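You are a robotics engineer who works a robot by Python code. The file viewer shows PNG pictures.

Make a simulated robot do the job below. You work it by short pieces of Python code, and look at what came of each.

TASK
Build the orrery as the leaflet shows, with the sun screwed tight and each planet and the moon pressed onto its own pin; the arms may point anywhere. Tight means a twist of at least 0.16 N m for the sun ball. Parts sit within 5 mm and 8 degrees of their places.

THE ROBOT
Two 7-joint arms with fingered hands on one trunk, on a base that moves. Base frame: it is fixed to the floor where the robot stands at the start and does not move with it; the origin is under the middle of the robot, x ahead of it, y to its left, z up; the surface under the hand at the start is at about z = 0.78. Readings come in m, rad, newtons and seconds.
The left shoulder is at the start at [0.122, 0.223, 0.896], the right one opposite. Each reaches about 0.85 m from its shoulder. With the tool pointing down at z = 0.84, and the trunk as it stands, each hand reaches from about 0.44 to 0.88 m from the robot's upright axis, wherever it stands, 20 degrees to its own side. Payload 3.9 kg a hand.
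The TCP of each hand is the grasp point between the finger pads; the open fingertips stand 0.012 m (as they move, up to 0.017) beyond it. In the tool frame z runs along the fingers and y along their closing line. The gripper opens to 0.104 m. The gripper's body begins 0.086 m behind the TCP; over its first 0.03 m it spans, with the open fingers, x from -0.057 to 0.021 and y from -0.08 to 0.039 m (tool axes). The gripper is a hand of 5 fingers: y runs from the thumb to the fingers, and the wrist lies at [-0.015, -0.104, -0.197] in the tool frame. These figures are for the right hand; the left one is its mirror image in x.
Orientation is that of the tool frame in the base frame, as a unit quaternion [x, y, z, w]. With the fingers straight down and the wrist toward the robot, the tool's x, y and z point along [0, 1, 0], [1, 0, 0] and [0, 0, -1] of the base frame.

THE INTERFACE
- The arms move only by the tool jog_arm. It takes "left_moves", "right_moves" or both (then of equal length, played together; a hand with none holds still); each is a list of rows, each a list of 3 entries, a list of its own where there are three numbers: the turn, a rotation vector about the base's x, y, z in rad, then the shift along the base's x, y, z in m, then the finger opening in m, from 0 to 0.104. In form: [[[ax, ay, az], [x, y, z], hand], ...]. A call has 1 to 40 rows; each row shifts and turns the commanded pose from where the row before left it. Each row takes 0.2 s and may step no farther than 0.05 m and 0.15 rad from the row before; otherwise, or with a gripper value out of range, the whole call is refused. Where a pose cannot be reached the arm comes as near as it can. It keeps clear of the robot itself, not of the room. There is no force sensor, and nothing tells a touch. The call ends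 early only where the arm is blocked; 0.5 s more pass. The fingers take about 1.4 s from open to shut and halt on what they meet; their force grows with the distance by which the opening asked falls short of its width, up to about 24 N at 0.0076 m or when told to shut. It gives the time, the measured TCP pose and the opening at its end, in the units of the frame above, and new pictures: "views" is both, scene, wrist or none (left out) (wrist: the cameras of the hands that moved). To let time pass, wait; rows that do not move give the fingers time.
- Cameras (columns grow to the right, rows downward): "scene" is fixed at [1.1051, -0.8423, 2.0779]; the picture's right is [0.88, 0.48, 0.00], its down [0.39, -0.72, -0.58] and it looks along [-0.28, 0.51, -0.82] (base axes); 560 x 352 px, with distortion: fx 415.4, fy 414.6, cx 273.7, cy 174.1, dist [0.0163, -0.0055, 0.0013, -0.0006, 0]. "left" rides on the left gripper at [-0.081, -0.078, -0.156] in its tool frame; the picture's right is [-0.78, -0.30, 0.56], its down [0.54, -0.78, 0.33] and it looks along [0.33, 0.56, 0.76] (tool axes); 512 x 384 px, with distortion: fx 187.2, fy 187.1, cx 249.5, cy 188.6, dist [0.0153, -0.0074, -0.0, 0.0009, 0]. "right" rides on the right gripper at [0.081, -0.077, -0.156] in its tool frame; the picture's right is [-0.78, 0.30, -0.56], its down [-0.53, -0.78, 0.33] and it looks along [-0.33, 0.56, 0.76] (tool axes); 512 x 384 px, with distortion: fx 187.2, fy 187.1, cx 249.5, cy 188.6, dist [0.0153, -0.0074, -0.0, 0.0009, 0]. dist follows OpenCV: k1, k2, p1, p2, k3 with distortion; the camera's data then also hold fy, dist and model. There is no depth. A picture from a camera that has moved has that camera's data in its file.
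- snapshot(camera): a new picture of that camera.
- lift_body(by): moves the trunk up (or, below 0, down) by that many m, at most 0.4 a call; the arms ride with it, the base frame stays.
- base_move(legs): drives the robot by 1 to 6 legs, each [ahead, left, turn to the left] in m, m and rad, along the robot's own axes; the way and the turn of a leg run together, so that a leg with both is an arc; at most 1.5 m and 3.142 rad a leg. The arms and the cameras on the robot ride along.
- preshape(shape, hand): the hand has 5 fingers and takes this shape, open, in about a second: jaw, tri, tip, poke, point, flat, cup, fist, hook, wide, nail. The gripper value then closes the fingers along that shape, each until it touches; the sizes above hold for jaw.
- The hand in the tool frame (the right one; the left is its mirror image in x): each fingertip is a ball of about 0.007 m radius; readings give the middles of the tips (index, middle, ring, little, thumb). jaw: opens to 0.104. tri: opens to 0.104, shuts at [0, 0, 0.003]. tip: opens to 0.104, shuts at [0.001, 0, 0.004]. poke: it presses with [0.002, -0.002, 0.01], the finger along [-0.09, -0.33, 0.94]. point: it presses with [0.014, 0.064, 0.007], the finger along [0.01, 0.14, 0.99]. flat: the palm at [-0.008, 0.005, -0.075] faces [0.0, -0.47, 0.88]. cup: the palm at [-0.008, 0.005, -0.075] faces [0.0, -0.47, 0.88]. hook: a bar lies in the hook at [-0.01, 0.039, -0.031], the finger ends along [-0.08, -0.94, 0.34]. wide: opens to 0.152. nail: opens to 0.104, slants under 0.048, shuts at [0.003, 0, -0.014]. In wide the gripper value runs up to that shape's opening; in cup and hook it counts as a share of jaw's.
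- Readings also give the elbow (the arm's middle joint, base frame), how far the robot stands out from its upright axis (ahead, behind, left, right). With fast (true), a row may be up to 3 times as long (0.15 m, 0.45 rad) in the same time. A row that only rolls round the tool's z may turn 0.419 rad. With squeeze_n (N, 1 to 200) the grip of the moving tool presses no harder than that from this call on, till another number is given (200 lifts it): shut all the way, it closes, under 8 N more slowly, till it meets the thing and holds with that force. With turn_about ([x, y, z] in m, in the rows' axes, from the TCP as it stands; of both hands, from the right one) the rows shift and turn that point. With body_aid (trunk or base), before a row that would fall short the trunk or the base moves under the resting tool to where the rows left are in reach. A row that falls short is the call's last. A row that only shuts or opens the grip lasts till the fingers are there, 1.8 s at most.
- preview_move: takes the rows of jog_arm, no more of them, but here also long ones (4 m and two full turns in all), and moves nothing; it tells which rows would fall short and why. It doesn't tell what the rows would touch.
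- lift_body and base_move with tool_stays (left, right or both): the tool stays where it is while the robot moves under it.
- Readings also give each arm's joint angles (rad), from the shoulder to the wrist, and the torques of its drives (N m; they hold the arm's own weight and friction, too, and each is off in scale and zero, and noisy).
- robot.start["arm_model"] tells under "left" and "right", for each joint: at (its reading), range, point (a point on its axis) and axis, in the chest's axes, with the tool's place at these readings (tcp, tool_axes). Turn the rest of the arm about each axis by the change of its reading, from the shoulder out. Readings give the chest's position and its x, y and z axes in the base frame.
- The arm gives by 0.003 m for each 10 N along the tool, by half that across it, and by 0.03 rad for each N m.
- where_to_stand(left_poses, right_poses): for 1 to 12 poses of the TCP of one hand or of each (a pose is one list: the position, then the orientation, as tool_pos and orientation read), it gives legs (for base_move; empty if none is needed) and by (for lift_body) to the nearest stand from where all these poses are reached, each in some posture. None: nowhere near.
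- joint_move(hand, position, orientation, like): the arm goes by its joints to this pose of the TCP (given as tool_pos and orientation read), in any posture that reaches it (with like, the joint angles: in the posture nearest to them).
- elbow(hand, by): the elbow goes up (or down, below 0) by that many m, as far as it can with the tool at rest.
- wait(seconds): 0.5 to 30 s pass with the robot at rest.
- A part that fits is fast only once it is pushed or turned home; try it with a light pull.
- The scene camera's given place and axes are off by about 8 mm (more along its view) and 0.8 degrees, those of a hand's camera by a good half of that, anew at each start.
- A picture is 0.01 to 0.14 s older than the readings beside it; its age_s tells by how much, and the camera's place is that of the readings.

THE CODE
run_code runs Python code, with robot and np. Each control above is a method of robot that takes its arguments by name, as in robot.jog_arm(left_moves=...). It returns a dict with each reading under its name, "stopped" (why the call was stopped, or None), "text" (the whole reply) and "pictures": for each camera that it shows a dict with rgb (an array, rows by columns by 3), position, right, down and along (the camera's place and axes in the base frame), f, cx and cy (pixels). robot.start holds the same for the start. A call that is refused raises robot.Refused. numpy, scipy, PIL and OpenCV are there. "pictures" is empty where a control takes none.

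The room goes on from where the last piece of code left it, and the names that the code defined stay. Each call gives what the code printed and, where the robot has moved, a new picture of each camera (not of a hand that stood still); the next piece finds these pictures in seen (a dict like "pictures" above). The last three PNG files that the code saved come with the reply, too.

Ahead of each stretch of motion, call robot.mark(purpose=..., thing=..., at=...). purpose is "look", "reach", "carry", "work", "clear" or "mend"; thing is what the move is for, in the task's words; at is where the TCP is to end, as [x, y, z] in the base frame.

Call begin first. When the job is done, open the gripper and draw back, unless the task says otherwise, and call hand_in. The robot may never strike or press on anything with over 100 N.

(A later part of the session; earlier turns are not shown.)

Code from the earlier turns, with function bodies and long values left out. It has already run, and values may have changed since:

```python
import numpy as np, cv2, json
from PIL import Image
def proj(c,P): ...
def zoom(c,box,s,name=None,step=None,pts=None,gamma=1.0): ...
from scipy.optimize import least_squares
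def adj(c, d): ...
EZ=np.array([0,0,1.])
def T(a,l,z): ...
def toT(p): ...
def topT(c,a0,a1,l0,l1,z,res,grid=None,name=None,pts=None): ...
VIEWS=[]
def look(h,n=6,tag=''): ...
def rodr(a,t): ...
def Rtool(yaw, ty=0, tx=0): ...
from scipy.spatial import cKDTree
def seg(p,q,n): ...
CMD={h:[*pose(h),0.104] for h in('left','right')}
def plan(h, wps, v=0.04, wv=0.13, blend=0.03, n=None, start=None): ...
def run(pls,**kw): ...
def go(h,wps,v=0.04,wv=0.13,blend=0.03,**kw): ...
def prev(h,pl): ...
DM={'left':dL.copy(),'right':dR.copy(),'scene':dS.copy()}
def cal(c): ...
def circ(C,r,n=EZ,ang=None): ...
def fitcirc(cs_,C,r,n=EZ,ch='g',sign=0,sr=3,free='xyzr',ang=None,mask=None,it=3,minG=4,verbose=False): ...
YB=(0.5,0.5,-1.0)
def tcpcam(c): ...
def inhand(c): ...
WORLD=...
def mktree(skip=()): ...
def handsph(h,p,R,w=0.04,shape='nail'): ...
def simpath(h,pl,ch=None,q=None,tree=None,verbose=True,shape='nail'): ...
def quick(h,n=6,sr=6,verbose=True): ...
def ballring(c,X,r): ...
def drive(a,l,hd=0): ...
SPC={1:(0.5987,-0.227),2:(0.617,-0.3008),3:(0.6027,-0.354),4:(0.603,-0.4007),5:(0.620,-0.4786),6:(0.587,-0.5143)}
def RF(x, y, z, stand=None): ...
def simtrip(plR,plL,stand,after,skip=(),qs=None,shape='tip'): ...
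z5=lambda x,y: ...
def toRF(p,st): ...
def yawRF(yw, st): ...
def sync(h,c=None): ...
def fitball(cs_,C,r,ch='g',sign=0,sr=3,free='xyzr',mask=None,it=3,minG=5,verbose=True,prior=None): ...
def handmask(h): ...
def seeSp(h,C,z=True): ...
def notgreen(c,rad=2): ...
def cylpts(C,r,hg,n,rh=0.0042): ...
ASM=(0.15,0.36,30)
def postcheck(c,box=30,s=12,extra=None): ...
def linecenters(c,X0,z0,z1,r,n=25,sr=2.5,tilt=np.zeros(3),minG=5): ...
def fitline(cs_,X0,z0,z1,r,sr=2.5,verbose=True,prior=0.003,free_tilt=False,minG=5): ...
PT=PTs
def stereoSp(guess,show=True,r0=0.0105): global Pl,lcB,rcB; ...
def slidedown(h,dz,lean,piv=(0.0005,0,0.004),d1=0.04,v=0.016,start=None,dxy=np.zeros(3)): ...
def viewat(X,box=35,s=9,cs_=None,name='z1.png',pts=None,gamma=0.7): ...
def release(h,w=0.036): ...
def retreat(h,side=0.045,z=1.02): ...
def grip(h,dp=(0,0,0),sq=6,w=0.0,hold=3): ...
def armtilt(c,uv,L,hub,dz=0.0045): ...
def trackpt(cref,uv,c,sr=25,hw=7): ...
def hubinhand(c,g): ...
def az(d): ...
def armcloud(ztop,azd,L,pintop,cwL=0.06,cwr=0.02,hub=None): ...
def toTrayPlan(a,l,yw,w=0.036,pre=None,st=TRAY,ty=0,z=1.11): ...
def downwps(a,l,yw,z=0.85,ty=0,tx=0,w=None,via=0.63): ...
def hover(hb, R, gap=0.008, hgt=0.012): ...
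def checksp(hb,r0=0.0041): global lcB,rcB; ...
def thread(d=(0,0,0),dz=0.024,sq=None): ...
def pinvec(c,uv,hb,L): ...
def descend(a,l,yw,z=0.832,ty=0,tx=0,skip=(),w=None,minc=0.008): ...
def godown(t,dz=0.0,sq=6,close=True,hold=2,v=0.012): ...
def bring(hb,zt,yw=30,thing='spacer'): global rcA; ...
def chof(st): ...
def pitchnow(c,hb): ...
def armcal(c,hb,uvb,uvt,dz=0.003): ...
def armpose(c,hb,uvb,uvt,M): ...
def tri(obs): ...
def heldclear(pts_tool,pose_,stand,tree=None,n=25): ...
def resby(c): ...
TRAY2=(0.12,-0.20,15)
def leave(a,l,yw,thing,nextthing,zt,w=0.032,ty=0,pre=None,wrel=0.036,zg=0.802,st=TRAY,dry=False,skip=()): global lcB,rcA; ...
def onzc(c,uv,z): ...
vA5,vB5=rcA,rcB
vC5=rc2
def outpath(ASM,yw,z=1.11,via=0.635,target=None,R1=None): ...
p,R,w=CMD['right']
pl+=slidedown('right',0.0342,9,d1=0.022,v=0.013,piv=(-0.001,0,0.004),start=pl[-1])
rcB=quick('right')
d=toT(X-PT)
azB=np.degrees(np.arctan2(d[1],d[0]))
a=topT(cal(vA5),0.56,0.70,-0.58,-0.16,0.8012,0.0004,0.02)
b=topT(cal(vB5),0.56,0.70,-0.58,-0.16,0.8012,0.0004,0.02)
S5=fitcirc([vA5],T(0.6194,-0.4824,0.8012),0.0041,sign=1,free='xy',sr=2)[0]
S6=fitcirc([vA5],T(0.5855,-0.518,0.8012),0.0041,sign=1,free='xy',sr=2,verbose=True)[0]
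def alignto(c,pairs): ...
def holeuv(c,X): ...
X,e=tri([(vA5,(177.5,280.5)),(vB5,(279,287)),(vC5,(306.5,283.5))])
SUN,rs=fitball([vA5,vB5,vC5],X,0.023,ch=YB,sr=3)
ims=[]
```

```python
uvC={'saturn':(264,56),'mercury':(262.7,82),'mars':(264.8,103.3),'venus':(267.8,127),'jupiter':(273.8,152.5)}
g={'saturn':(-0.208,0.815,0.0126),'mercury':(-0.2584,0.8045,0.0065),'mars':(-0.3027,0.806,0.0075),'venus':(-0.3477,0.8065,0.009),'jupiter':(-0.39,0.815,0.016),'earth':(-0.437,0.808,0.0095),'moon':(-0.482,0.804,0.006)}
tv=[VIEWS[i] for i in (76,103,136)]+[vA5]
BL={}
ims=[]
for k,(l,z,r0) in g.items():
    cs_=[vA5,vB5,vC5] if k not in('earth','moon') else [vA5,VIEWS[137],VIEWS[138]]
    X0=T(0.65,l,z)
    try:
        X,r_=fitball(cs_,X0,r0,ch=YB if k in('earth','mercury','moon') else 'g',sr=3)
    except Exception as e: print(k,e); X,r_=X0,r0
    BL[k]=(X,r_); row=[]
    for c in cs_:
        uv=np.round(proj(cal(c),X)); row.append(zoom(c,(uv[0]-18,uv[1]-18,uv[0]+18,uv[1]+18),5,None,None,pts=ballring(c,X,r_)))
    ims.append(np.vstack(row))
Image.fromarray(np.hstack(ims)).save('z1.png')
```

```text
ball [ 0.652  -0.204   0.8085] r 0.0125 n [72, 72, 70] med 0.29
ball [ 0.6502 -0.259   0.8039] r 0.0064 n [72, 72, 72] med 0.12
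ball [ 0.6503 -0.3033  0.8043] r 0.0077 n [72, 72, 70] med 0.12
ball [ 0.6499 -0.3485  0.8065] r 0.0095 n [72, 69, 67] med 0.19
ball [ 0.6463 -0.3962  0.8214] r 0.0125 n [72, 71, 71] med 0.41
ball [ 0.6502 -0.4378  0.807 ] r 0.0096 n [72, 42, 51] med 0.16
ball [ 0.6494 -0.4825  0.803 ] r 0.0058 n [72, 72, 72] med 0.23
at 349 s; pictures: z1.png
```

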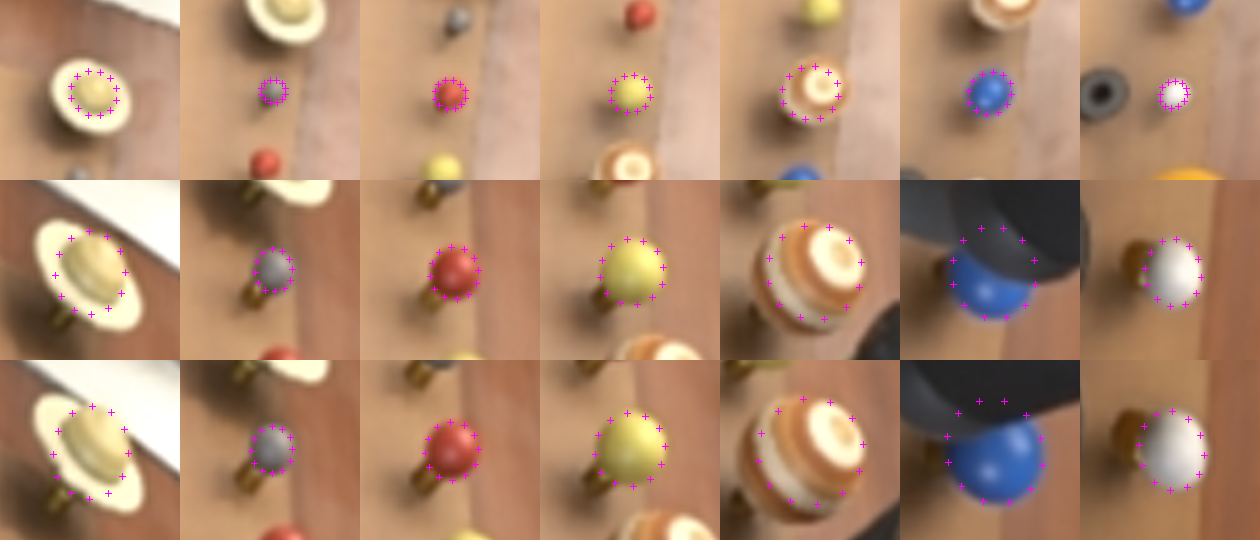

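```python
def sphcloud(X,r,n=150):
    i=np.arange(n)+0.5; z=1-2*i/n; ph=i*np.pi*(3-5**0.5); return X+r*np.c_[np.sqrt(1-z*z)*np.cos(ph),np.sqrt(1-z*z)*np.sin(ph),z]
BL['jupiter']=(T(0.650,-0.393,0.8128),0.0155); BL['saturn']=(T(0.650,-0.2085,0.8105),0.0125); BL['sun']=(SUN,0.022)
for k,(X,r_) in BL.items(): WORLD[k]=sphcloud(X,r_,300 if r_>0.012 else 60)
WORLD['saturn']=np.vstack([WORLD['saturn'],circ(BL['saturn'][0],0.024)[0][::3]])
WORLD['pegs']=np.array([T(0.593,l,z) for l in (-0.25,-0.299,-0.349,-0.397,-0.447,-0.4965,-0.535) for z in (0.793,0.796)])
WORLD['sp6']=circ(S6,0.0107)[0][::4]; SPC[6]=tuple(toT(S6)[:2]); OT=mktree()
tr=mktree(('sp6',)); res=[]
for yw in list(range(10,70,5))+list(range(120,165,5)):
    for ty in (-20,-15,-10,-5,0,10):
        R=Rtool(yw,ty); P=S6+[0,0,-0.0035]-R@np.array([0,0,0.004])
        m={}
        for w_ in (0.029,0.02):
            for k,(Pt,r_) in handsph('right',P,R,w_,'tip').items(): m[k]=min(m.get(k,9),tr.query(Pt)[0].min()-r_)
        res.append((min(m['tips']+0.006,m['curl'],m['thenar'],m['body'],m['cam']-0.008,m['roll']-0.008),yw,ty,{k:int(v*1000) for k,v in m.items()}))
for x in sorted(res,key=lambda x:-x[0])[:14]: print('%.4f'%x[0],x[1:])
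```

```text
0.0109 (160, -20, {'tips': 6, 'curl': 33, 'thenar': 10, 'body': 44, 'roll': 43, 'cam': 121})
0.0107 (155, -15, {'tips': 4, 'curl': 32, 'thenar': 11, 'body': 44, 'roll': 44, 'cam': 123})
0.0106 (155, -20, {'tips': 4, 'curl': 33, 'thenar': 14, 'body': 46, 'roll': 46, 'cam': 126})
0.0104 (20, -20, {'tips': 7, 'curl': 10, 'thenar': 73, 'body': 35, 'roll': 27, 'cam': 19})
0.0094 (150, -10, {'tips': 3, 'curl': 31, 'thenar': 11, 'body': 43, 'roll': 43, 'cam': 124})
0.0093 (150, -15, {'tips': 3, 'curl': 32, 'thenar': 15, 'body': 45, 'roll': 45, 'cam': 127})
0.0092 (150, -20, {'tips': 3, 'curl': 33, 'thenar': 18, 'body': 47, 'roll': 48, 'cam': 131})
0.0087 (155, -10, {'tips': 4, 'curl': 31, 'thenar': 8, 'body': 42, 'roll': 42, 'cam': 119})
0.0085 (150, -5, {'tips': 3, 'curl': 30, 'thenar': 8, 'body': 41, 'roll': 41, 'cam': 120})
0.0084 (160, -15, {'tips': 6, 'curl': 32, 'thenar': 8, 'body': 43, 'roll': 42, 'cam': 118})
0.0081 (145, -5, {'tips': 2, 'curl': 29, 'thenar': 11, 'body': 41, 'roll': 42, 'cam': 124})
0.0080 (145, -10, {'tips': 1, 'curl': 30, 'thenar': 14, 'body': 43, 'roll': 44, 'cam': 128})
0.0079 (145, -15, {'tips': 1, 'curl': 31, 'thenar': 18, 'body': 45, 'roll': 48, 'cam': 132})
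0.0078 (145, -20, {'tips': 1, 'curl': 33, 'thenar': 22, 'body': 47, 'roll': 51, 'cam': 136})
at 349 s; pictures: none, as the robot has not moved
```

```python
p5,R5=tcpcam(vC5); ts=cKDTree(WORLD['sun'])
print('last grasp',{k:int(1000*(ts.query(Pt)[0].min()-r_)) for k,(Pt,r_) in handsph('right',p5,R5,0.029,'tip').items()})
res=[]
for yw in list(range(5,56,5)):
    for ty in (-28,-24,-20,-16):
      for tx in (-8,0,8):
        R=Rtool(yw,ty,tx); P=S6+[0,0,-0.0035]-R@np.array([0,0,0.004])
        m={}
        for w_ in (0.029,0.02):
            for k,(Pt,r_) in handsph('right',P,R,w_,'tip').items(): m[k]=min(m.get(k,9),tr.query(Pt)[0].min()-r_)
        res.append((min(m['tips']+0.008,m['curl'],m['thenar'],m['body'],m['cam']-0.004,m['roll']-0.004),yw,ty,tx,{k:int(v*1000) for k,v in m.items()}))
for x in sorted(res,key=lambda x:-x[0])[:14]: print('%.4f'%x[0],x[1:])
t_=toT(WORLD['stands']); m_=(t_[:,1]<-0.3)&(t_[:,0]<0.56); 
import matplotlib; matplotlib.use('Agg'); import matplotlib.pyplot as plt
```

```text
last grasp {'tips': 21, 'curl': 11, 'thenar': 24, 'body': 29, 'roll': 47, 'cam': 143}
0.0126 (10, -16, -8, {'tips': 10, 'curl': 14, 'thenar': 73, 'body': 41, 'roll': 24, 'cam': 16})
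0.0122 (15, -20, -8, {'tips': 8, 'curl': 16, 'thenar': 73, 'body': 43, 'roll': 22, 'cam': 16})
0.0106 (25, -24, 0, {'tips': 5, 'curl': 13, 'thenar': 73, 'body': 39, 'roll': 23, 'cam': 14})
0.0104 (20, -20, 0, {'tips': 7, 'curl': 10, 'thenar': 73, 'body': 35, 'roll': 27, 'cam': 19})
0.0101 (25, -28, 0, {'tips': 5, 'curl': 17, 'thenar': 72, 'body': 43, 'roll': 14, 'cam': 16})
0.0101 (40, -16, -8, {'tips': 2, 'curl': 14, 'thenar': 72, 'body': 39, 'roll': 82, 'cam': 15})
0.0097 (15, -16, -8, {'tips': 8, 'curl': 14, 'thenar': 74, 'body': 41, 'roll': 32, 'cam': 13})
0.0096 (35, -28, 8, {'tips': 2, 'curl': 14, 'thenar': 72, 'body': 40, 'roll': 20, 'cam': 13})
0.0087 (25, -20, 0, {'tips': 6, 'curl': 10, 'thenar': 74, 'body': 36, 'roll': 33, 'cam': 12})
0.0086 (30, -28, 8, {'tips': 3, 'curl': 12, 'thenar': 71, 'body': 38, 'roll': 17, 'cam': 12})
0.0085 (45, -16, -8, {'tips': 0, 'curl': 14, 'thenar': 71, 'body': 39, 'roll': 92, 'cam': 28})
0.0084 (35, -24, 8, {'tips': 2, 'curl': 10, 'thenar': 73, 'body': 36, 'roll': 30, 'cam': 12})
0.0083 (30, -24, 8, {'tips': 4, 'curl': 8, 'thenar': 72, 'body': 34, 'roll': 26, 'cam': 19})
0.0083 (20, -28, -8, {'tips': 6, 'curl': 23, 'thenar': 73, 'body': 50, 'roll': 12, 'cam': 14})
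Traceback (most recent call last):
  File "code180", line 14, in <module>
    import matplotlib; matplotlib.use('Agg'); import matplotlib.pyplot as plt
    ^^^^^^^^^^^^^^^^^
ModuleNotFoundError: No module named 'matplotlib'
at 349 s; pictures: none, as the robot has not moved
```

```python
pg,e=tri([(vB5,(209.7,243)),(vC5,(224.5,235.5))]); print(toT(pg),e); 
for c,uv in ((vB5,(209.7,243)),(vC5,(224.5,235.5))): d=toT(onzc(c,uv,0.796)-S6); print(d,np.hypot(*d[:2]),np.degrees(np.arctan2(d[1],d[0])))
for yw in (42,46,50,54):
    for ty in (-12,-16,-20):
      for tx in (0,-3):
        R=Rtool(yw,ty,tx); P=S6+[0,0,-0.0035]-R@np.array([0.0005,0.001,0.004])
        m={}
        for w_ in (0.029,0.02):
            for k,(Pt,r_) in handsph('right',P,R,w_,'tip').items(): m[k]=min(m.get(k,9),tr.query(Pt)[0].min()-r_)
        print(yw,ty,tx,{k:round(v*1000) for k,v in m.items()})
```

```text
[ 0.5954 -0.4945  0.7927] [array([-0.02, -0.05]), array([0.03, 0.06])]
[ 0.0085  0.0229 -0.0052] 0.024440383334770974 69.71685582651483
[ 0.0081  0.0229 -0.0052] 0.024271381693380008 70.45517281314507
42 -12 0 {'tips': 2, 'curl': 4, 'thenar': 73, 'body': 29, 'roll': 84, 'cam': 15}
42 -12 -3 {'tips': 2, 'curl': 6, 'thenar': 72, 'body': 32, 'roll': 89, 'cam': 20}
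42 -16 0 {'tips': 2, 'curl': 9, 'thenar': 74, 'body': 34, 'roll': 72, 'cam': 9}
42 -16 -3 {'tips': 2, 'curl': 11, 'thenar': 73, 'body': 36, 'roll': 78, 'cam': 13}
42 -20 0 {'tips': 1, 'curl': 14, 'thenar': 75, 'body': 39, 'roll': 62, 'cam': 3}
42 -20 -3 {'tips': 1, 'curl': 15, 'thenar': 74, 'body': 41, 'roll': 67, 'cam': 7}
46 -12 0 {'tips': 0, 'curl': 5, 'thenar': 72, 'body': 30, 'roll': 90, 'cam': 23}
46 -12 -3 {'tips': 0, 'curl': 7, 'thenar': 72, 'body': 32, 'roll': 96, 'cam': 29}
46 -16 0 {'tips': 0, 'curl': 10, 'thenar': 73, 'body': 35, 'roll': 79, 'cam': 16}
46 -16 -3 {'tips': 0, 'curl': 11, 'thenar': 73, 'body': 36, 'roll': 85, 'cam': 22}
46 -20 0 {'tips': 0, 'curl': 14, 'thenar': 74, 'body': 39, 'roll': 69, 'cam': 10}
46 -20 -3 {'tips': 0, 'curl': 16, 'thenar': 73, 'body': 41, 'roll': 75, 'cam': 16}
50 -12 0 {'tips': -1, 'curl': 5, 'thenar': 71, 'body': 30, 'roll': 92, 'cam': 32}
50 -12 -3 {'tips': -1, 'curl': 7, 'thenar': 71, 'body': 32, 'roll': 94, 'cam': 39}
50 -16 0 {'tips': -1, 'curl': 10, 'thenar': 72, 'body': 35, 'roll': 86, 'cam': 25}
50 -16 -3 {'tips': -1, 'curl': 11, 'thenar': 72, 'body': 37, 'roll': 92, 'cam': 32}
50 -20 0 {'tips': -1, 'curl': 15, 'thenar': 73, 'body': 40, 'roll': 76, 'cam': 19}
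50 -20 -3 {'tips': -1, 'curl': 16, 'thenar': 73, 'body': 42, 'roll': 83, 'cam': 26}
54 -12 0 {'tips': -2, 'curl': 6, 'thenar': 70, 'body': 30, 'roll': 91, 'cam': 42}
54 -12 -3 {'tips': -2, 'curl': 7, 'thenar': 70, 'body': 32, 'roll': 93, 'cam': 49}
54 -16 0 {'tips': -3, 'curl': 11, 'thenar': 72, 'body': 36, 'roll': 92, 'cam': 35}
54 -16 -3 {'tips': -2, 'curl': 12, 'thenar': 71, 'body': 37, 'roll': 97, 'cam': 42}
54 -20 0 {'tips': -3, 'curl': 15, 'thenar': 73, 'body': 41, 'roll': 83, 'cam': 29}
54 -20 -3 {'tips': -2, 'curl': 16, 'thenar': 72, 'body': 42, 'roll': 90, 'cam': 37}
at 349 s; pictures: none, as the robot has not moved
```

```python
R6=Rtool(46,-16,-3); P6=S6+[0,0,-0.0035]-R6@np.array([0.0003,0.0005,0.004])
p,R,w=CMD['right']
pre=[(p+[0,0,0.04],None,None),(p+[0,0,0.09],None,None)]
st=TRAY2
tg=RF(*toRF(T(0.60,-0.54,1.11),st)); Rtg=rodr(EZ,np.radians(yawRF(0,st)))@R6
p1=pre[-1][0]; mid=p1+(tg-p1)*0.25; mid[2]=1.11
wps=pre+[(mid,None,None),(tg,Rtg,0.029)]
plR=release('right')+plan('right',wps,start=(p,R,0.036)); print(toT(tg))
dn=[(P6+T(0.008,-0.022,0.085),R6,None),(P6+T(0,-0.004,0.032),None,None)]
simpath('right',plR,tree=mktree(('post',)),shape='tip')
ch,q,o=simtrip(plR,None,st,{'right':dn},skip=('sp6',))
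pl=plan('right',[(P6,None,None)],v=0.008,start=(dn[-1][0],R6,0.029)); simpath('right',pl,ch=ch,q=o['right'],tree=tr,shape='tip');prev('right',plR)
```

```text
[0.7021 0.1525 1.11  ]
sim right 17 err 0.0000 lim 0.45(j4) tips:4 curl:22 thenar:26 body:26 roll:44 [ 2.1   1.76 -1.68  2.05  1.61 -1.22 -0.33] [ 0.413 -0.125  1.182]
sim right 17 err 0.0000 lim 0.45(j4) tips:4 curl:3 thenar:26 body:26 roll:44 [ 2.1   1.76 -1.68  2.05  1.61 -1.22 -0.33] [ 0.413 -0.125  1.182]
drive right upper:95 tips:73 curl:92 tcp [ 0.6  -0.54  1.11]
drive left  tcp [0.542 0.127 1.099]
sim right 9 err 0.0001 lim 0.10(j3) wrist:71 tips:25 curl:33 body:61 cam:22 [ 1.87  1.66 -2.47  2.    0.79 -0.33  0.18] [ 0.27  -0.728  1.184]
sim right 6 err 0.0001 lim 0.00(j3) wrist:70 tips:0 curl:11 thenar:68 body:36 cam:21 [ 1.82  1.55 -2.57  1.94  0.28 -0.24  0.74] [ 0.304 -0.719  1.192]
every row is in reach
at 349 s; pictures: scene
```

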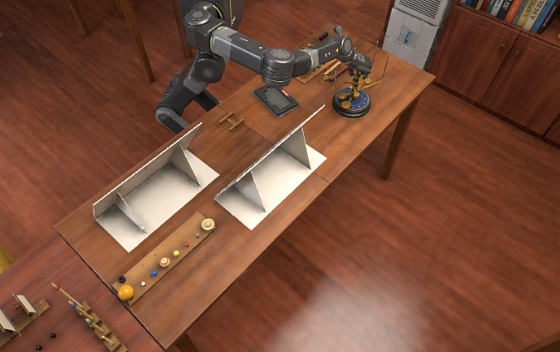

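```python
TRAY3=(0.09,-0.20,3); st=TRAY3
tg=RF(*toRF(T(0.60,-0.54,1.11),st)); Rtg=rodr(EZ,np.radians(yawRF(0,st)))@R6
mid=p1+(tg-p1)*0.25; mid[2]=1.11
wps=pre+[(mid,None,None),(tg,Rtg,0.029)]
plR=release('right')+plan('right',wps,start=(p,R,0.036)); print(toT(tg))
ch,q,o=simtrip(plR,None,st,{'right':dn},skip=('sp6',))
pl=plan('right',[(P6,None,None)],v=0.008,start=(dn[-1][0],R6,0.029)); simpath('right',pl,ch=ch,q=o['right'],tree=tr,shape='tip');prev('right',plR)
```

```text
[0.7589 0.2854 1.11  ]
sim right 14 err 0.0000 lim 0.70(j4) tips:4 curl:3 thenar:26 body:26 roll:44 [ 1.95  1.34 -1.69  1.81  1.67 -1.03 -0.37] [ 0.514 -0.053  1.235]
drive right tips:69 curl:89 tcp [ 0.6  -0.54  1.11]
drive left  tcp [0.571 0.032 1.099]
sim right 9 err 0.0001 lim 0.60(j3) wrist:71 tips:24 curl:33 body:61 cam:22 [ 1.42  1.25 -1.96  1.78  1.06 -0.33  0.01] [ 0.257 -0.718  1.176]
sim right 6 err 0.0001 lim 0.61(j3) wrist:70 tips:0 curl:11 thenar:68 body:36 cam:21 [ 1.32  1.2  -1.92  1.72  0.92 -0.28  0.13] [ 0.267 -0.711  1.16 ]
every row is in reach
at 349 s; pictures: scene
```

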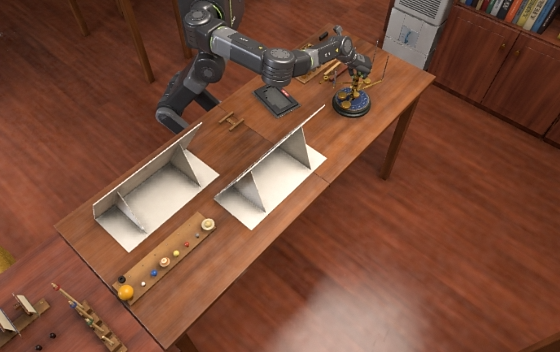

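```python
robot.mark(purpose='clear',thing='Venus arm',at=[float(x) for x in tg])
r=run({'right':plR},squeeze_n=200); assert not r['stopped']
lcB=quick('left')
o=fitcirc([lcB],np.r_[PT[:2],0.937],0.0108,sign=-1,free='z',sr=3,verbose=True)
viewat(np.r_[PT[:2],0.937],60,7,cs_=[lcB],name='z3.png')
robot.mark(purpose='reach',thing='spacer',at=[float(x) for x in P6])
r=drive(*TRAY3); assert not r['stopped']
rcA=quick('right'); sync('right',rcA); vA6=rcA
C=fitcirc([rcA],S6,0.0041,sign=1,free='xy',sr=3,verbose=True)[0]
pl=plan('right',dn,v=0.035); simpath('right',pl,shape='tip'); prev('right',pl)
lcT=quick('left'); Image.fromarray(lcT['rgb']).save('z2.png')
```

```text
right T [0.7605 0.2863 1.1084] err mm [ 1.6  0.9 -1.6] rot [ 0.003  0.006 -0.003] w 0.0302 J [1.916, 1.333, -1.653, 1.81, 1.662, -1.038, -0.354] elb [ 0.517 -0.052  1.232]
["right joints allow a turn about the tool's z of: [2.967, -2.793]"]
t 354.2 chest [0.211, 0.3043, 1.2048]
loc 51 med 0.08 [ 0.9  0.3  1.1 -0.3 -1.5 -2.6]
circ [0.6659 0.6032 0.936 ] r 0.0108 tilt [0. 0.] n [68] med 0.15
leg [-0.218 -0.52  -0.474] now [ 0.0912 -0.1887  0.    ] hd 3.3 None
left [0.5692 0.0426 1.0989] err [ 5.1 -4.   2.1] [ 0.001 -0.001  0.   ] 0.03
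right [ 0.6034 -0.5266  1.1084] err [ 0.4 -0.5 -1.6] [ 0.004  0.004 -0.002] 0.0302
t 357.8 chest [0.024, -0.2038, 1.2057]
loc 6 med 0.04 [ 0.  -0.2 -0.1  0.5 -0.3  0.5]
circ [ 0.5854 -0.5189  0.8012] r 0.0041 tilt [0. 0.] n [72] med 0.21
sim right 10 err 0.0001 lim 0.63(j3) wrist:71 tips:22 curl:33 body:61 cam:22 [ 1.4   1.26 -1.94  1.76  1.12 -0.32 -0.06] [ 0.253 -0.711  1.176]
every row is in reach
loc 109 med 0.05 [-1.5 -0.6 -0.  -2.  -2.2 -1.2]
at 358 s; pictures: scene, right, left, z3.png, z2.png
```

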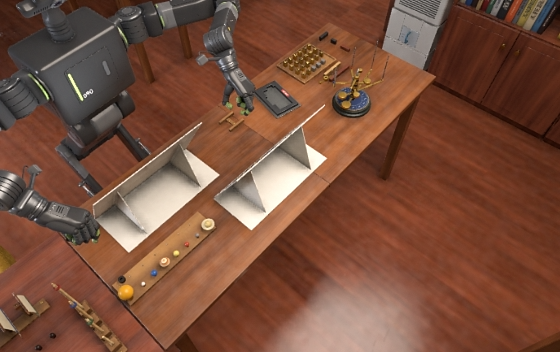

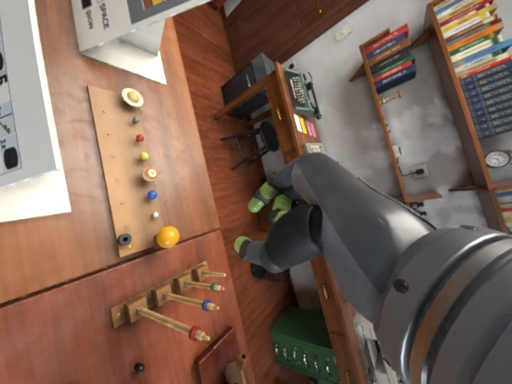

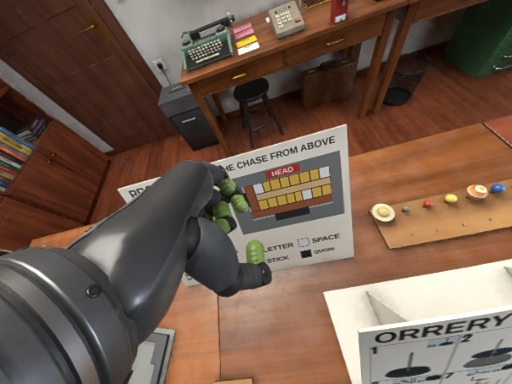

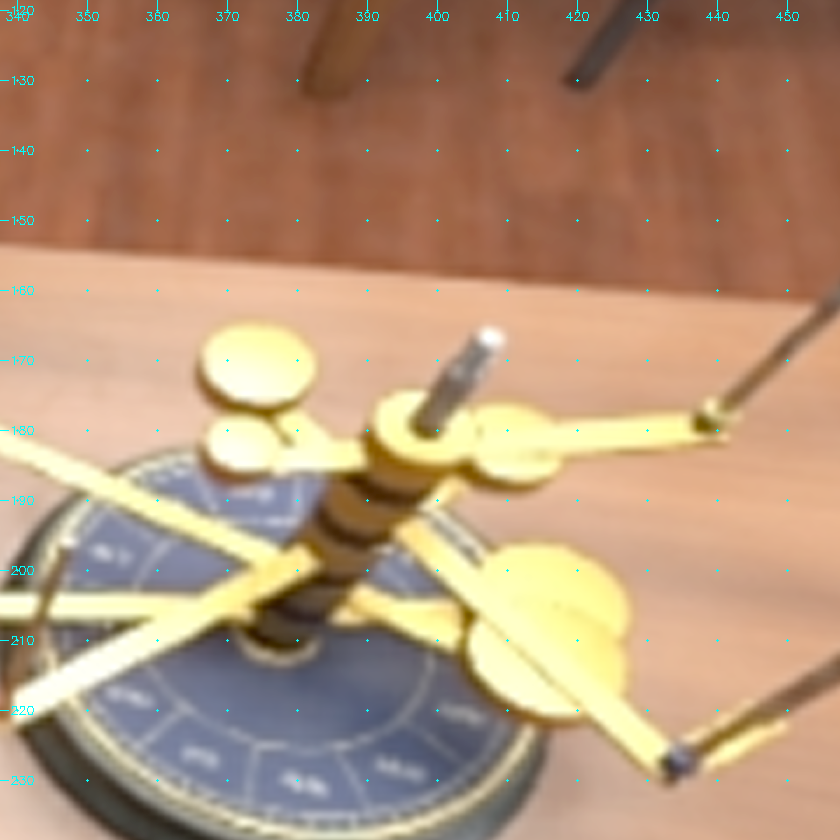

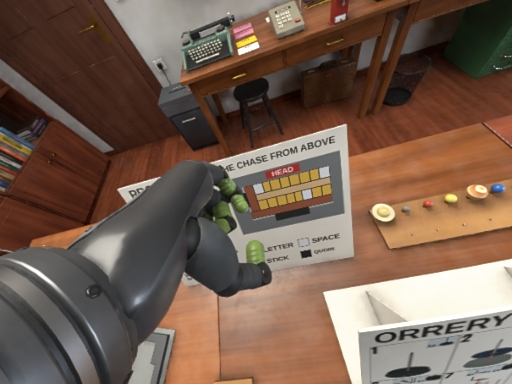

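```python
rods=[]
for ub,ut in (((137,308),(204,336)),((163,294),(217,308)),((184,283),(222,290)),((203,273),(225,275))):
    Bq=onzc(rcA,ub,0.795); f=lambda x:proj(cal(rcA),Bq+[0,0,x[0]])-np.array(ut); o=least_squares(f,[0.1]); print(toT(Bq),0.795+o.x,o.fun); rods.append(seg(Bq,Bq+[0,0,o.x[0]],15))
WORLD['rack']=np.vstack(rods); OT=mktree()
simpath('right',pl+plan('right',[(P6,None,None)],start=pl[-1]),shape='tip',tree=cKDTree(WORLD['rack']));
```

```text
[ 0.5853 -0.6531  0.795 ] [1.0067] [ 0.1627 -0.3943]
[ 0.6366 -0.6538  0.795 ] [0.9728] [ 0.2052 -0.8398]
[ 0.687  -0.6552  0.795 ] [0.9294] [ 0.2046 -1.3803]
[ 0.7423 -0.6565  0.795 ] [0.879] [ 0.0208 -0.2618]
sim right 11 err 0.0001 lim 0.63(j3) wrist:75 curl:45 thenar:68 body:60 roll:64 [ 1.3   1.21 -1.92  1.7   0.98 -0.26  0.06] [ 0.264 -0.704  1.161]
at 358 s; pictures: none, as the robot has not moved
```

```python
dn=[(P6+T(0.008,-0.016,0.085),R6,None),(P6+T(0,-0.003,0.03),None,None)]
pl=plan('right',dn,v=0.035); simpath('right',pl,shape='tip')
r=run({'right':pl})
rcB=quick('right')
C=fitcirc([rcB],S6,0.0107,sign=1,free='xy',sr=5,verbose=True)[0]
C=fitcirc([rcB],C,0.0041,sign=1,free='xy',sr=3,verbose=True)[0]
p,R=tcpcam(rcB); print(toT(p), toT(C+[0,0,-0.0035]-R@np.array([0.0003,0.0005,0.004])-p))
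zoom(rcB,(195,170,305,280),7,'z1.png',10,pts=proj(cal(rcB),circ(C,0.0107)[0][::6]),gamma=0.7);
```

```text
sim right 10 err 0.0000 lim 0.63(j3) wrist:70 tips:21 curl:32 body:60 roll:67 cam:21 [ 1.39  1.26 -1.93  1.76  1.1  -0.32 -0.05] [ 0.254 -0.711  1.175]
right T [ 0.5855 -0.5204  0.8324] err mm [1.  0.5 0.8] rot [-0.001  0.002  0.003] w 0.0302 J [1.356, 1.265, -1.88, 1.759, 1.121, -0.339, -0.08] elb [ 0.252 -0.712  1.174]
["right joints allow a turn about the tool's z of: [0.0, 0.0]"]
t 360.3 chest [0.0244, -0.202, 1.2056]
few 0
circ [ 0.5844 -0.5196  0.8012] r 0.0107 tilt [0. 0.] n [53] med 0.09
circ [ 0.585  -0.5197  0.8012] r 0.0041 tilt [0. 0.] n [72] med 0.23
[ 0.5848 -0.5204  0.8312] [-0.0009  0.0007 -0.0296]
at 360 s; pictures: scene, right, z1.png
```

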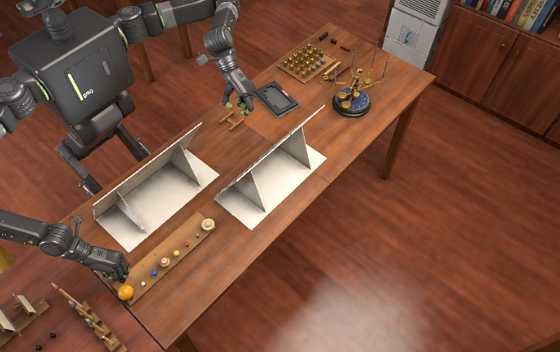

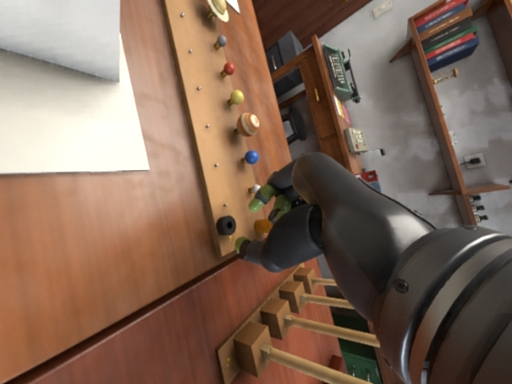

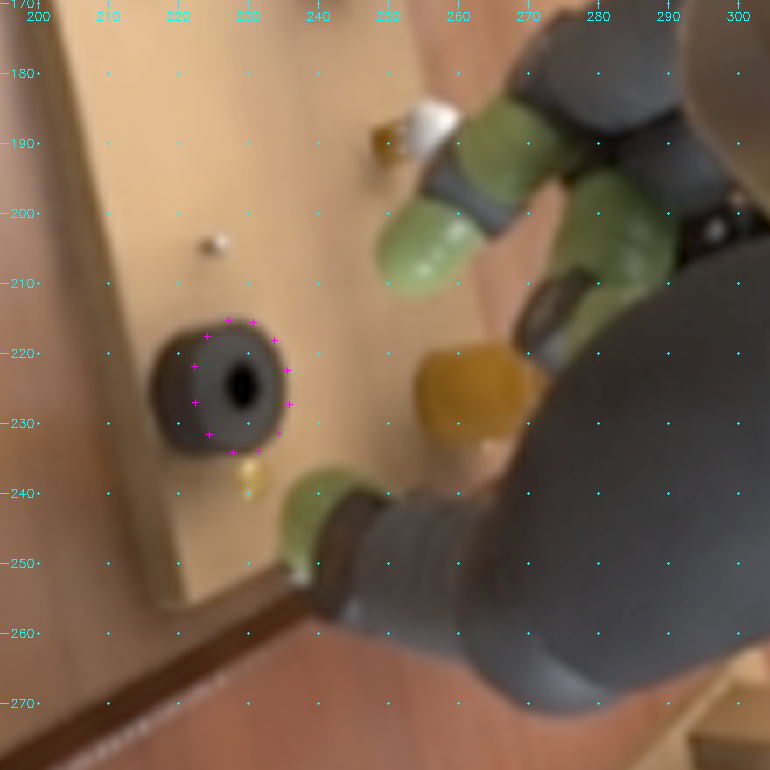

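```python
p,R,w=CMD['right']; d=T(-0.0009,0.0007,-0.0296)
r=run({'right':[(p+d*np.array([1,1,s]),R,w) for s in (0.25,0.55,0.8,0.95,1.0)]})
rcB=quick('right')
C=fitcirc([rcB],C,0.0041,sign=1,free='xy',sr=3,verbose=True)[0]
p,R=tcpcam(rcB); print(toT(p), (C+[0,0,-0.0035]-p)@R, rcB['tips'][[0,4]])
zoom(rcB,(195,170,305,280),7,'z1.png',10,pts=proj(cal(rcB),circ(C,0.0107)[0][::6]),gamma=0.7);
```

```text
right T [ 0.5848 -0.5203  0.8047] err mm [ 1.2 -0.1  2.7] rot [-0.002  0.004  0.001] w 0.0302 J [1.286, 1.222, -1.887, 1.7, 1.021, -0.271, 0.005] elb [ 0.261 -0.704  1.161]
["right joints allow a turn about the tool's z of: [0.0, 0.0]"]
t 361.7 chest [0.0236, -0.2025, 1.2073]
few 0
circ [ 0.5854 -0.5197  0.8012] r 0.0041 tilt [0. 0.] n [72] med 0.28
[ 0.5844 -0.5197  0.8034] [0.0009 0.0005 0.0057] [[ 0.0004  0.0226  0.0032]
 [-0.0001 -0.0227  0.003 ]]
at 362 s; pictures: scene, right, z1.png
```

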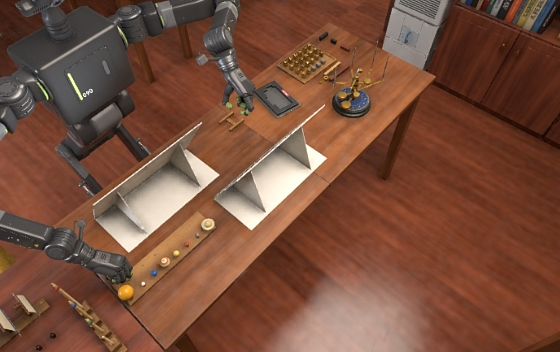

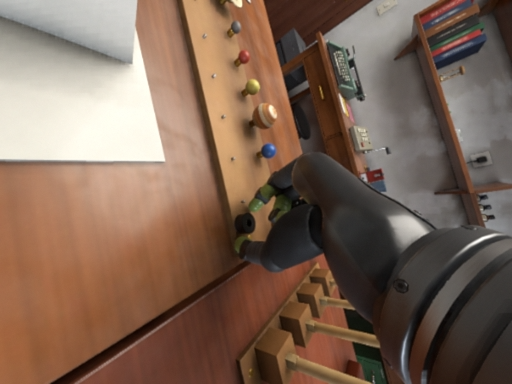

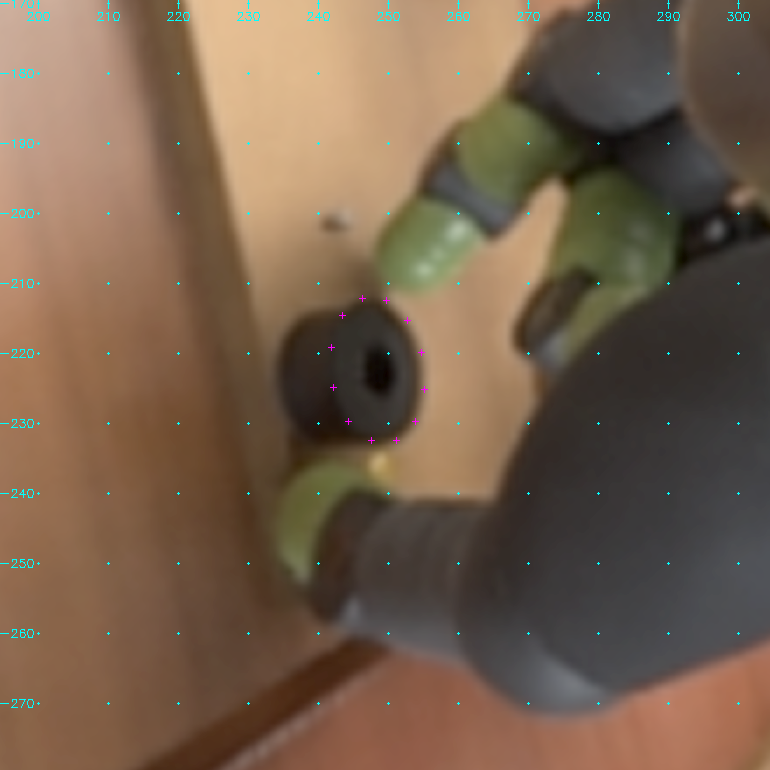

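```python
p,R,w=CMD['right']; d=R@np.array([0.0008,0.0003,0.0018])
r=run({'right':[(p+d,R,w),(p+d,R,w)]+[(p+d,R,0.0)]*3},squeeze_n=6)
rc2=quick('right')
C2=fitcirc([rc2],C,0.0041,sign=1,free='xy',sr=3,verbose=True)[0]
p,R=tcpcam(rc2); hb=(C2-p)@R; nS=R.T@EZ; print(toT(p), hb, rc2['tips'][[0,4]])
zoom(rc2,(195,170,305,280),7,'z1.png',10,pts=proj(cal(rc2),circ(C2,0.0107)[0][::6]),gamma=0.7);
```

```text
right T [ 0.5857 -0.5186  0.8026] err mm [2.1 1.1 2.5] rot [-0.001 -0.003  0.002] w 0.0134 J [1.276, 1.218, -1.881, 1.698, 1.007, -0.267, 0.016] elb [ 0.266 -0.705  1.16 ]
["right joints allow a turn about the tool's z of: [0.0, 0.0]"]
t 363.6 chest [0.0232, -0.2021, 1.2073]
few 0
circ [ 0.5843 -0.5205  0.8012] r 0.0041 tilt [0. 0.] n [72] med 0.19
[ 0.5827 -0.5189  0.8025] [-0.0018 -0.0002  0.0019] [[ 0.0005  0.0136  0.0055]
 [ 0.     -0.0175  0.0034]]
at 364 s; pictures: scene, right, z1.png
```

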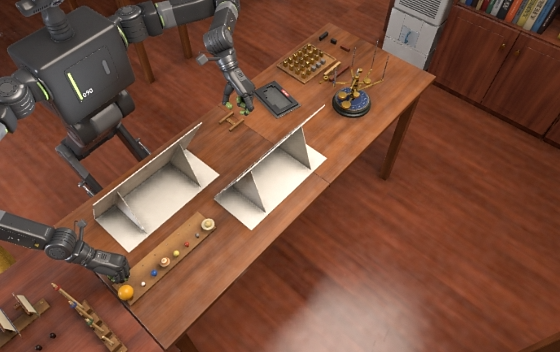

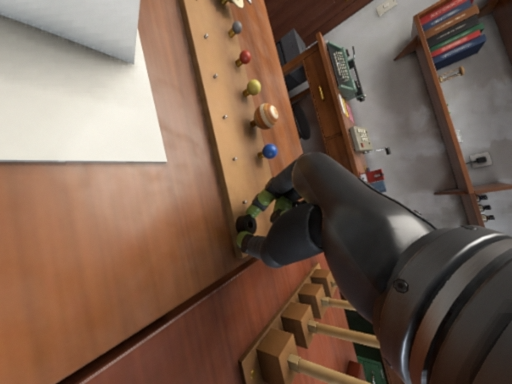

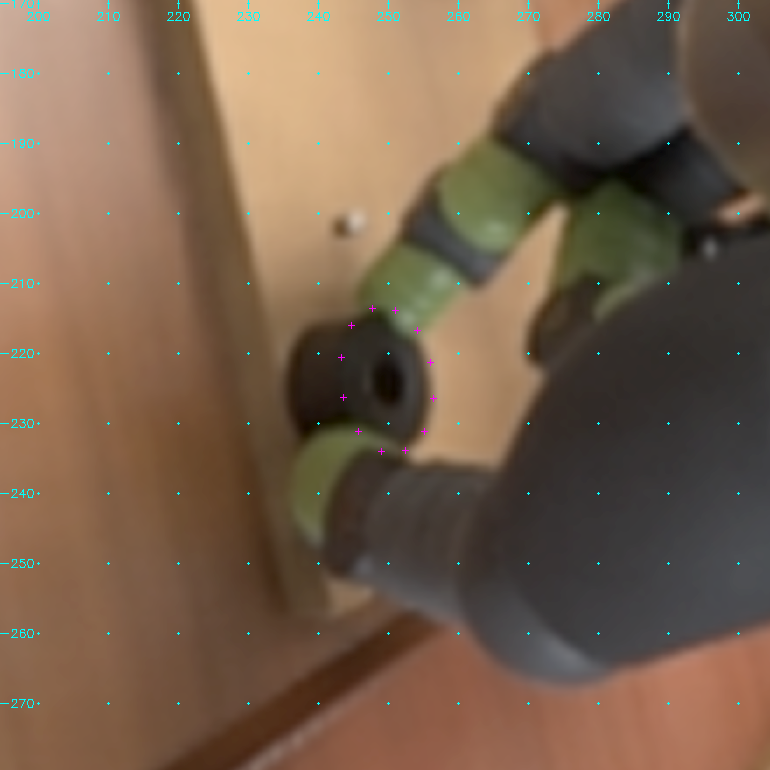

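```python
WORLD.pop('sp6'); OT=mktree()
robot.mark(purpose='carry',thing='spacer',at=[float(x) for x in np.r_[PT[:2],0.95]])
RP=Rtool(50,-16,-3); p=CMD['right'][0]
tg=RF(*toRF(np.r_[PT[:2],1.11],ASM)); Rtg=rodr(EZ,np.radians(yawRF(0,ASM)))@RP
wps=[(p+T(0,-0.002,0.03),None,None),(p+T(0.01,-0.016,0.085),None,None),(T(0.62,-0.53,1.09),None,None),(tg,Rtg,None)]
plR=plan('right',wps,blend=0.025)
o=simtrip(plR,None,ASM,{'right':[(PT+[0,0,0.02],RP,None),(PT-[0,0,0.025],Rtool(50,0,-3),None)]},skip=('post',))
r=run({'right':plR}); assert not r['stopped']
c=look('right'); hb2=fitcirc([inhand(c)],hb,0.0041,n=nS,sign=1,free='xy',sr=3)[0]; print(hb2)
zoom(c,(205,180,295,265),8,'z1.png',10,gamma=0.7)
if r['right_width']>0.009 and np.linalg.norm(hb2-hb)<0.002:
    r=drive(*ASM); rcA=quick('right'); sync('right',rcA)
    r=go('right',[(hover(hb,RP),RP,None)],v=0.035)
    rcB=quick('right'); lcB=quick('left')
    p,R=tcpcam(rcB); H=p+R@hb; print(toT(H-PT))
    viewat(PT+[0,0,0.008],25,12,pts=np.r_[seg(np.r_[PT[:2],H[2]],PT-[0,0,0.02],8),circ(H,0.0107)[0][::6],[H]],name='z2.png')
```

```text
sim right 18 err 0.0001 lim 0.63(j3) wrist:71 tips:15 curl:21 thenar:79 body:47 roll:63 cam:22 [ 1.92  0.37 -1.74  1.57  1.18 -1.25  0.86] [ 0.422 -0.492  1.306]
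drive right tips:71 curl:90 tcp [0.666 0.603 1.11 ]
drive left  tcp [0.471 0.781 1.099]
sim right 7 err 0.0000 lim 0.72(j3) tips:11 curl:27 thenar:28 body:44 roll:55 [ 1.61  0.48 -1.81  1.59  0.98 -0.89  1.04] [0.602 0.21  1.209]
right T [ 0.6633 -0.2019  1.111 ] err mm [1.9 1.3 1. ] rot [-0.     0.001  0.002] w 0.0115 J [1.929, 0.37, -1.733, 1.576, 1.183, -1.26, 0.85] elb [ 0.426 -0.494  1.306]
["right joints allow a turn about the tool's z of: [1.92, -1.745]"]
t 368.5 chest [0.0245, -0.2009, 1.2058]
[-0.0009 -0.0004  0.0019]
leg [0.216 0.513 0.466] now [0.1461 0.3584 0.    ] hd 30.5 None
left [0.4632 0.7812 1.0993] err [ 4.2 -2.8  2.5] [-0.001 -0.     0.001] 0.03
right [0.6608 0.6045 1.1136] err [ 1.  -1.8  3.6] [-0.001  0.     0.003] 0.0119
t 371.9 chest [0.2046, 0.3076, 1.2057]
loc 35 med 0.06 [-0.5 -0.5  0.3  1.1  0.6  0.7]
right T [0.6673 0.6072 0.9974] err mm [3.1 2.4 1.2] rot [-0.005  0.002  0.   ] w 0.0119 J [1.759, 0.363, -1.841, 1.597, 0.974, -1.15, 0.998] elb [0.593 0.247 1.248]
["right joints allow a turn about the tool's z of: [2.094, -1.92]"]
t 373.2 chest [0.2037, 0.3081, 1.201]
loc 41 med 0.06 [ 0.1 -0.3 -1.5 -0.  -1.2 -2.6]
loc 57 med 0.08 [-0.5  0.4 -0.2 -2.3 -0.9 -1.3]
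[0.0005 0.0018 0.0201]
at 373 s; pictures: scene, right, left, z1.png, z2.png
```

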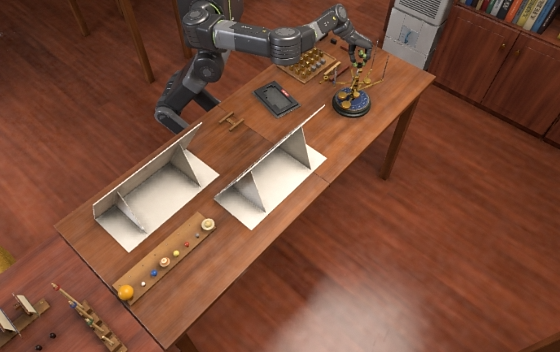

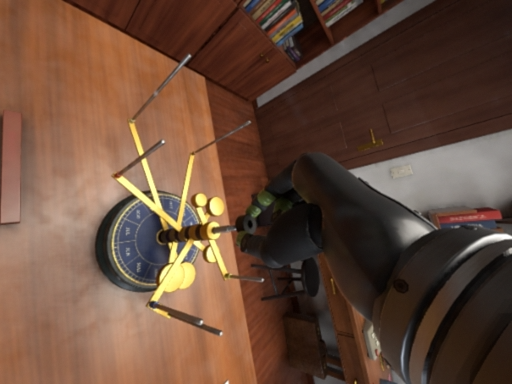

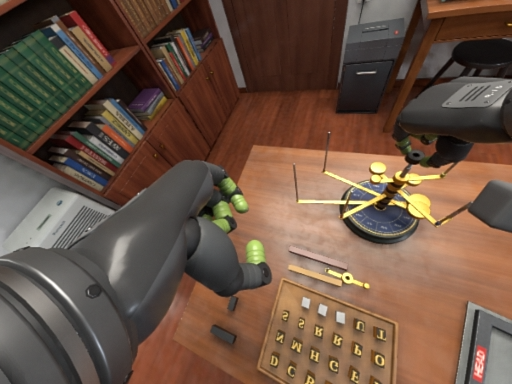

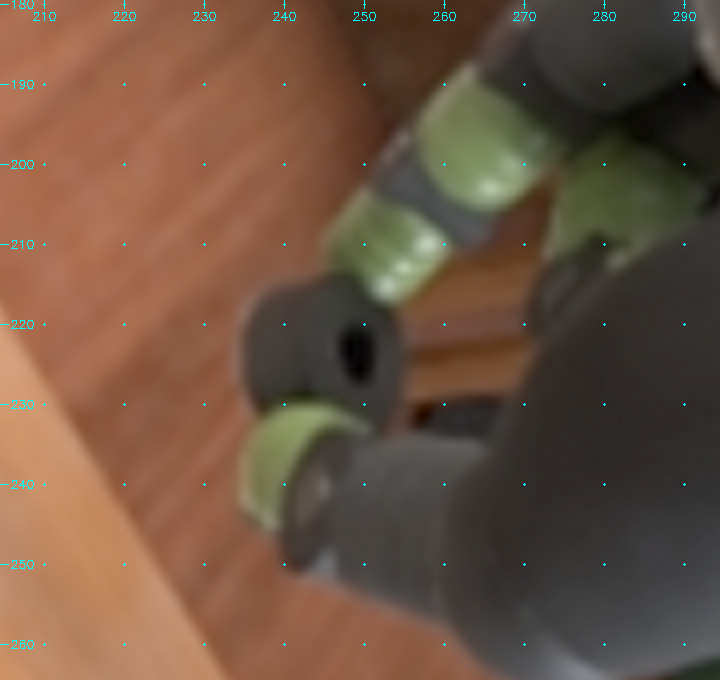

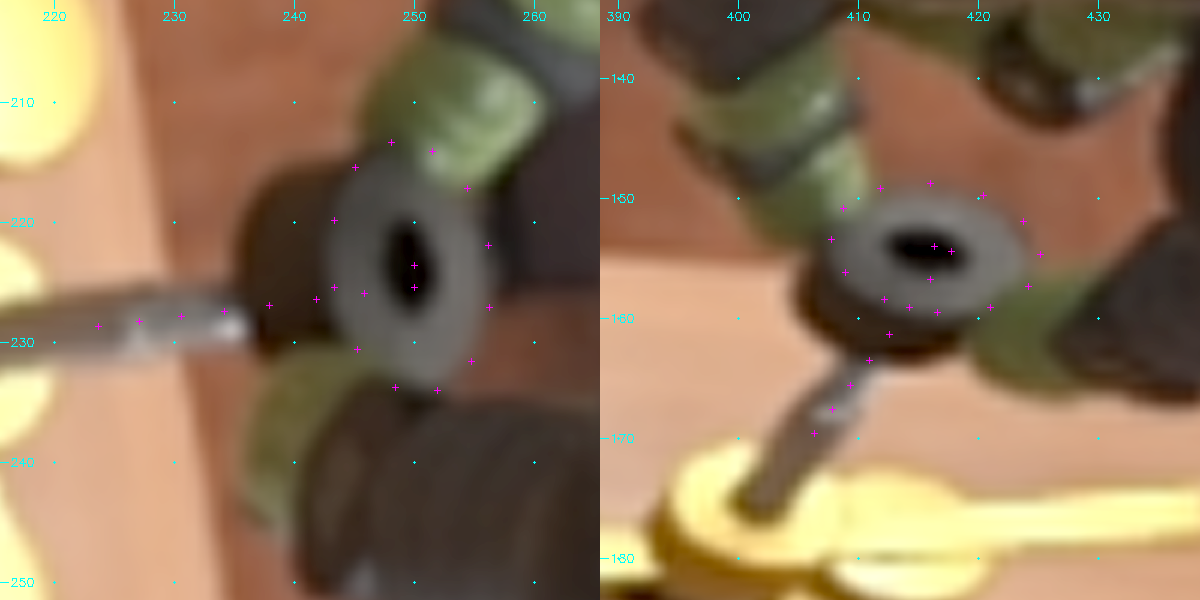

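```python
Hh,e3=tri([(rcB,(249.4,223.6)),(lcB,(415.7,154.2))]); print(toT(Hh-PT),e3)
p,R,w=CMD['right']; d=T(-0.0004,-0.0022,0)
r=run({'right':[(p+d+[0,0,-0.003],R,w)]})
rcB=quick('right'); lcB=quick('left')
hb=fitcirc([inhand(rcB)],hb2,0.0041,n=nS,sign=1,free='xy',sr=3)[0]
p,R=tcpcam(rcB); H=p+R@hb; print(hb,toT(H-PT))
viewat(PT+[0,0,0.008],25,12,pts=np.r_[seg(np.r_[PT[:2],H[2]],PT-[0,0,0.02],8),circ(H,0.0107)[0][::6],[H]],name='z2.png')
```

```text
[0.0019 0.0018 0.0181] [array([0.02, 0.01]), array([-0.01,  0.01])]
right T [0.6653 0.6044 0.9929] err mm [ 1.5  1.9 -0.3] rot [-0.006  0.005  0.002] w 0.0119 J [1.754, 0.368, -1.843, 1.606, 0.965, -1.15, 1.005] elb [0.59  0.248 1.247]
["right joints allow a turn about the tool's z of: [2.094, -1.92]"]
t 373.8 chest [0.2036, 0.3082, 1.201]
loc 43 med 0.05 [-0.6  0.  -0.3  0.8 -0.1 -0.4]
loc 55 med 0.09 [-0.6  0.7 -0.4 -1.7 -0.7 -1.1]
[-0.0015 -0.0005  0.0019] [-0.0006 -0.0007  0.0165]
at 374 s; pictures: scene, right, z2.png
```

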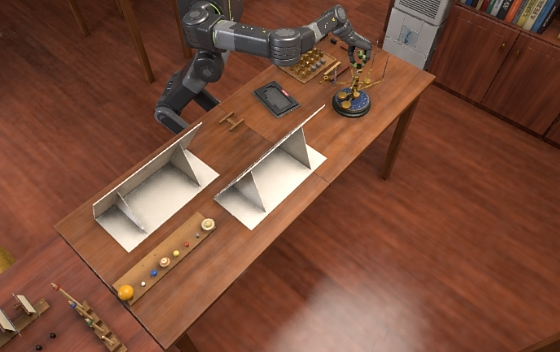

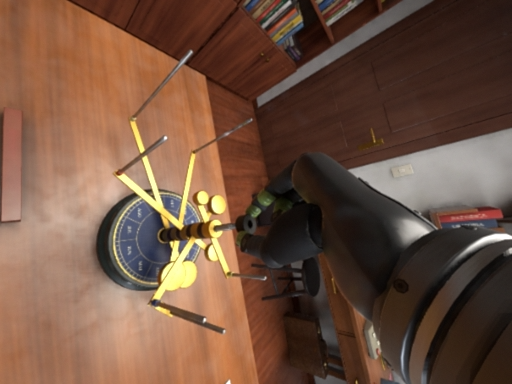

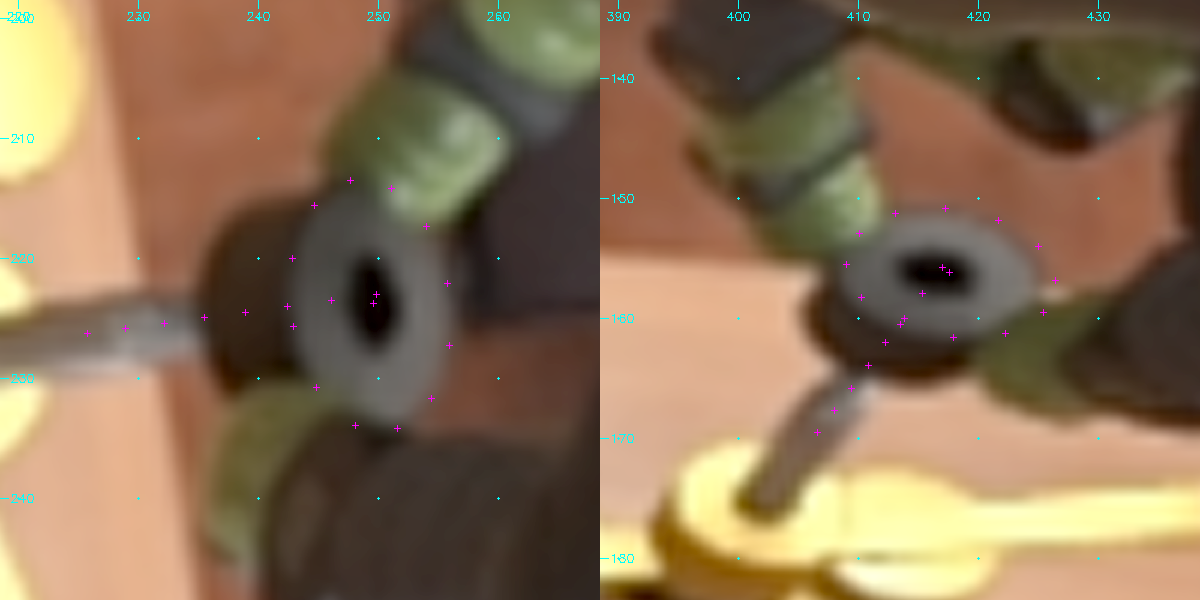

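```python
r=thread(T(0,0.0002,0),0.019)
rcB=quick('right'); lcB=quick('left'); viewat(PT,25,12,name='z1.png')
p,R=tcpcam(rcB); print(toT(p+R@hb-PT))
# Mercury arm
cs_=[VIEWS[-6],VIEWS[-1]]
for c in VIEWS[::-1]:
    if c['cam']=='right' and 'dv' in c:
        uv=proj(cal(c),T(0.49,0.653,0.7925))
        if 30<uv[0]<200 and 150<uv[1]<350: break
print(c['id'],uv); cF=c
topT(cal(cF),0.42,0.58,0.58,0.78,0.7925,0.00025,0.02,'z2.png');
```

```text
right T [0.6654 0.6044 0.9745] err mm [1.6 1.7 0.3] rot [-0.007  0.003  0.002] w 0.0124 J [1.719, 0.367, -1.854, 1.606, 0.92, -1.138, 1.031] elb [0.592 0.248 1.233]
["right joints allow a turn about the tool's z of: [2.094, -1.92]"]
t 375.1 chest [0.2034, 0.3083, 1.2011]
loc 40 med 0.05 [-0.1 -0.5 -1.   1.9  2.2 -1.4]
loc 55 med 0.09 [-0.5  0.6 -0.2 -1.6 -0.7 -0.8]
[-0.002  -0.0007 -0.0017]
187 [ 71.5727 251.2244]
at 375 s; pictures: scene, right, z1.png, z2.png
```

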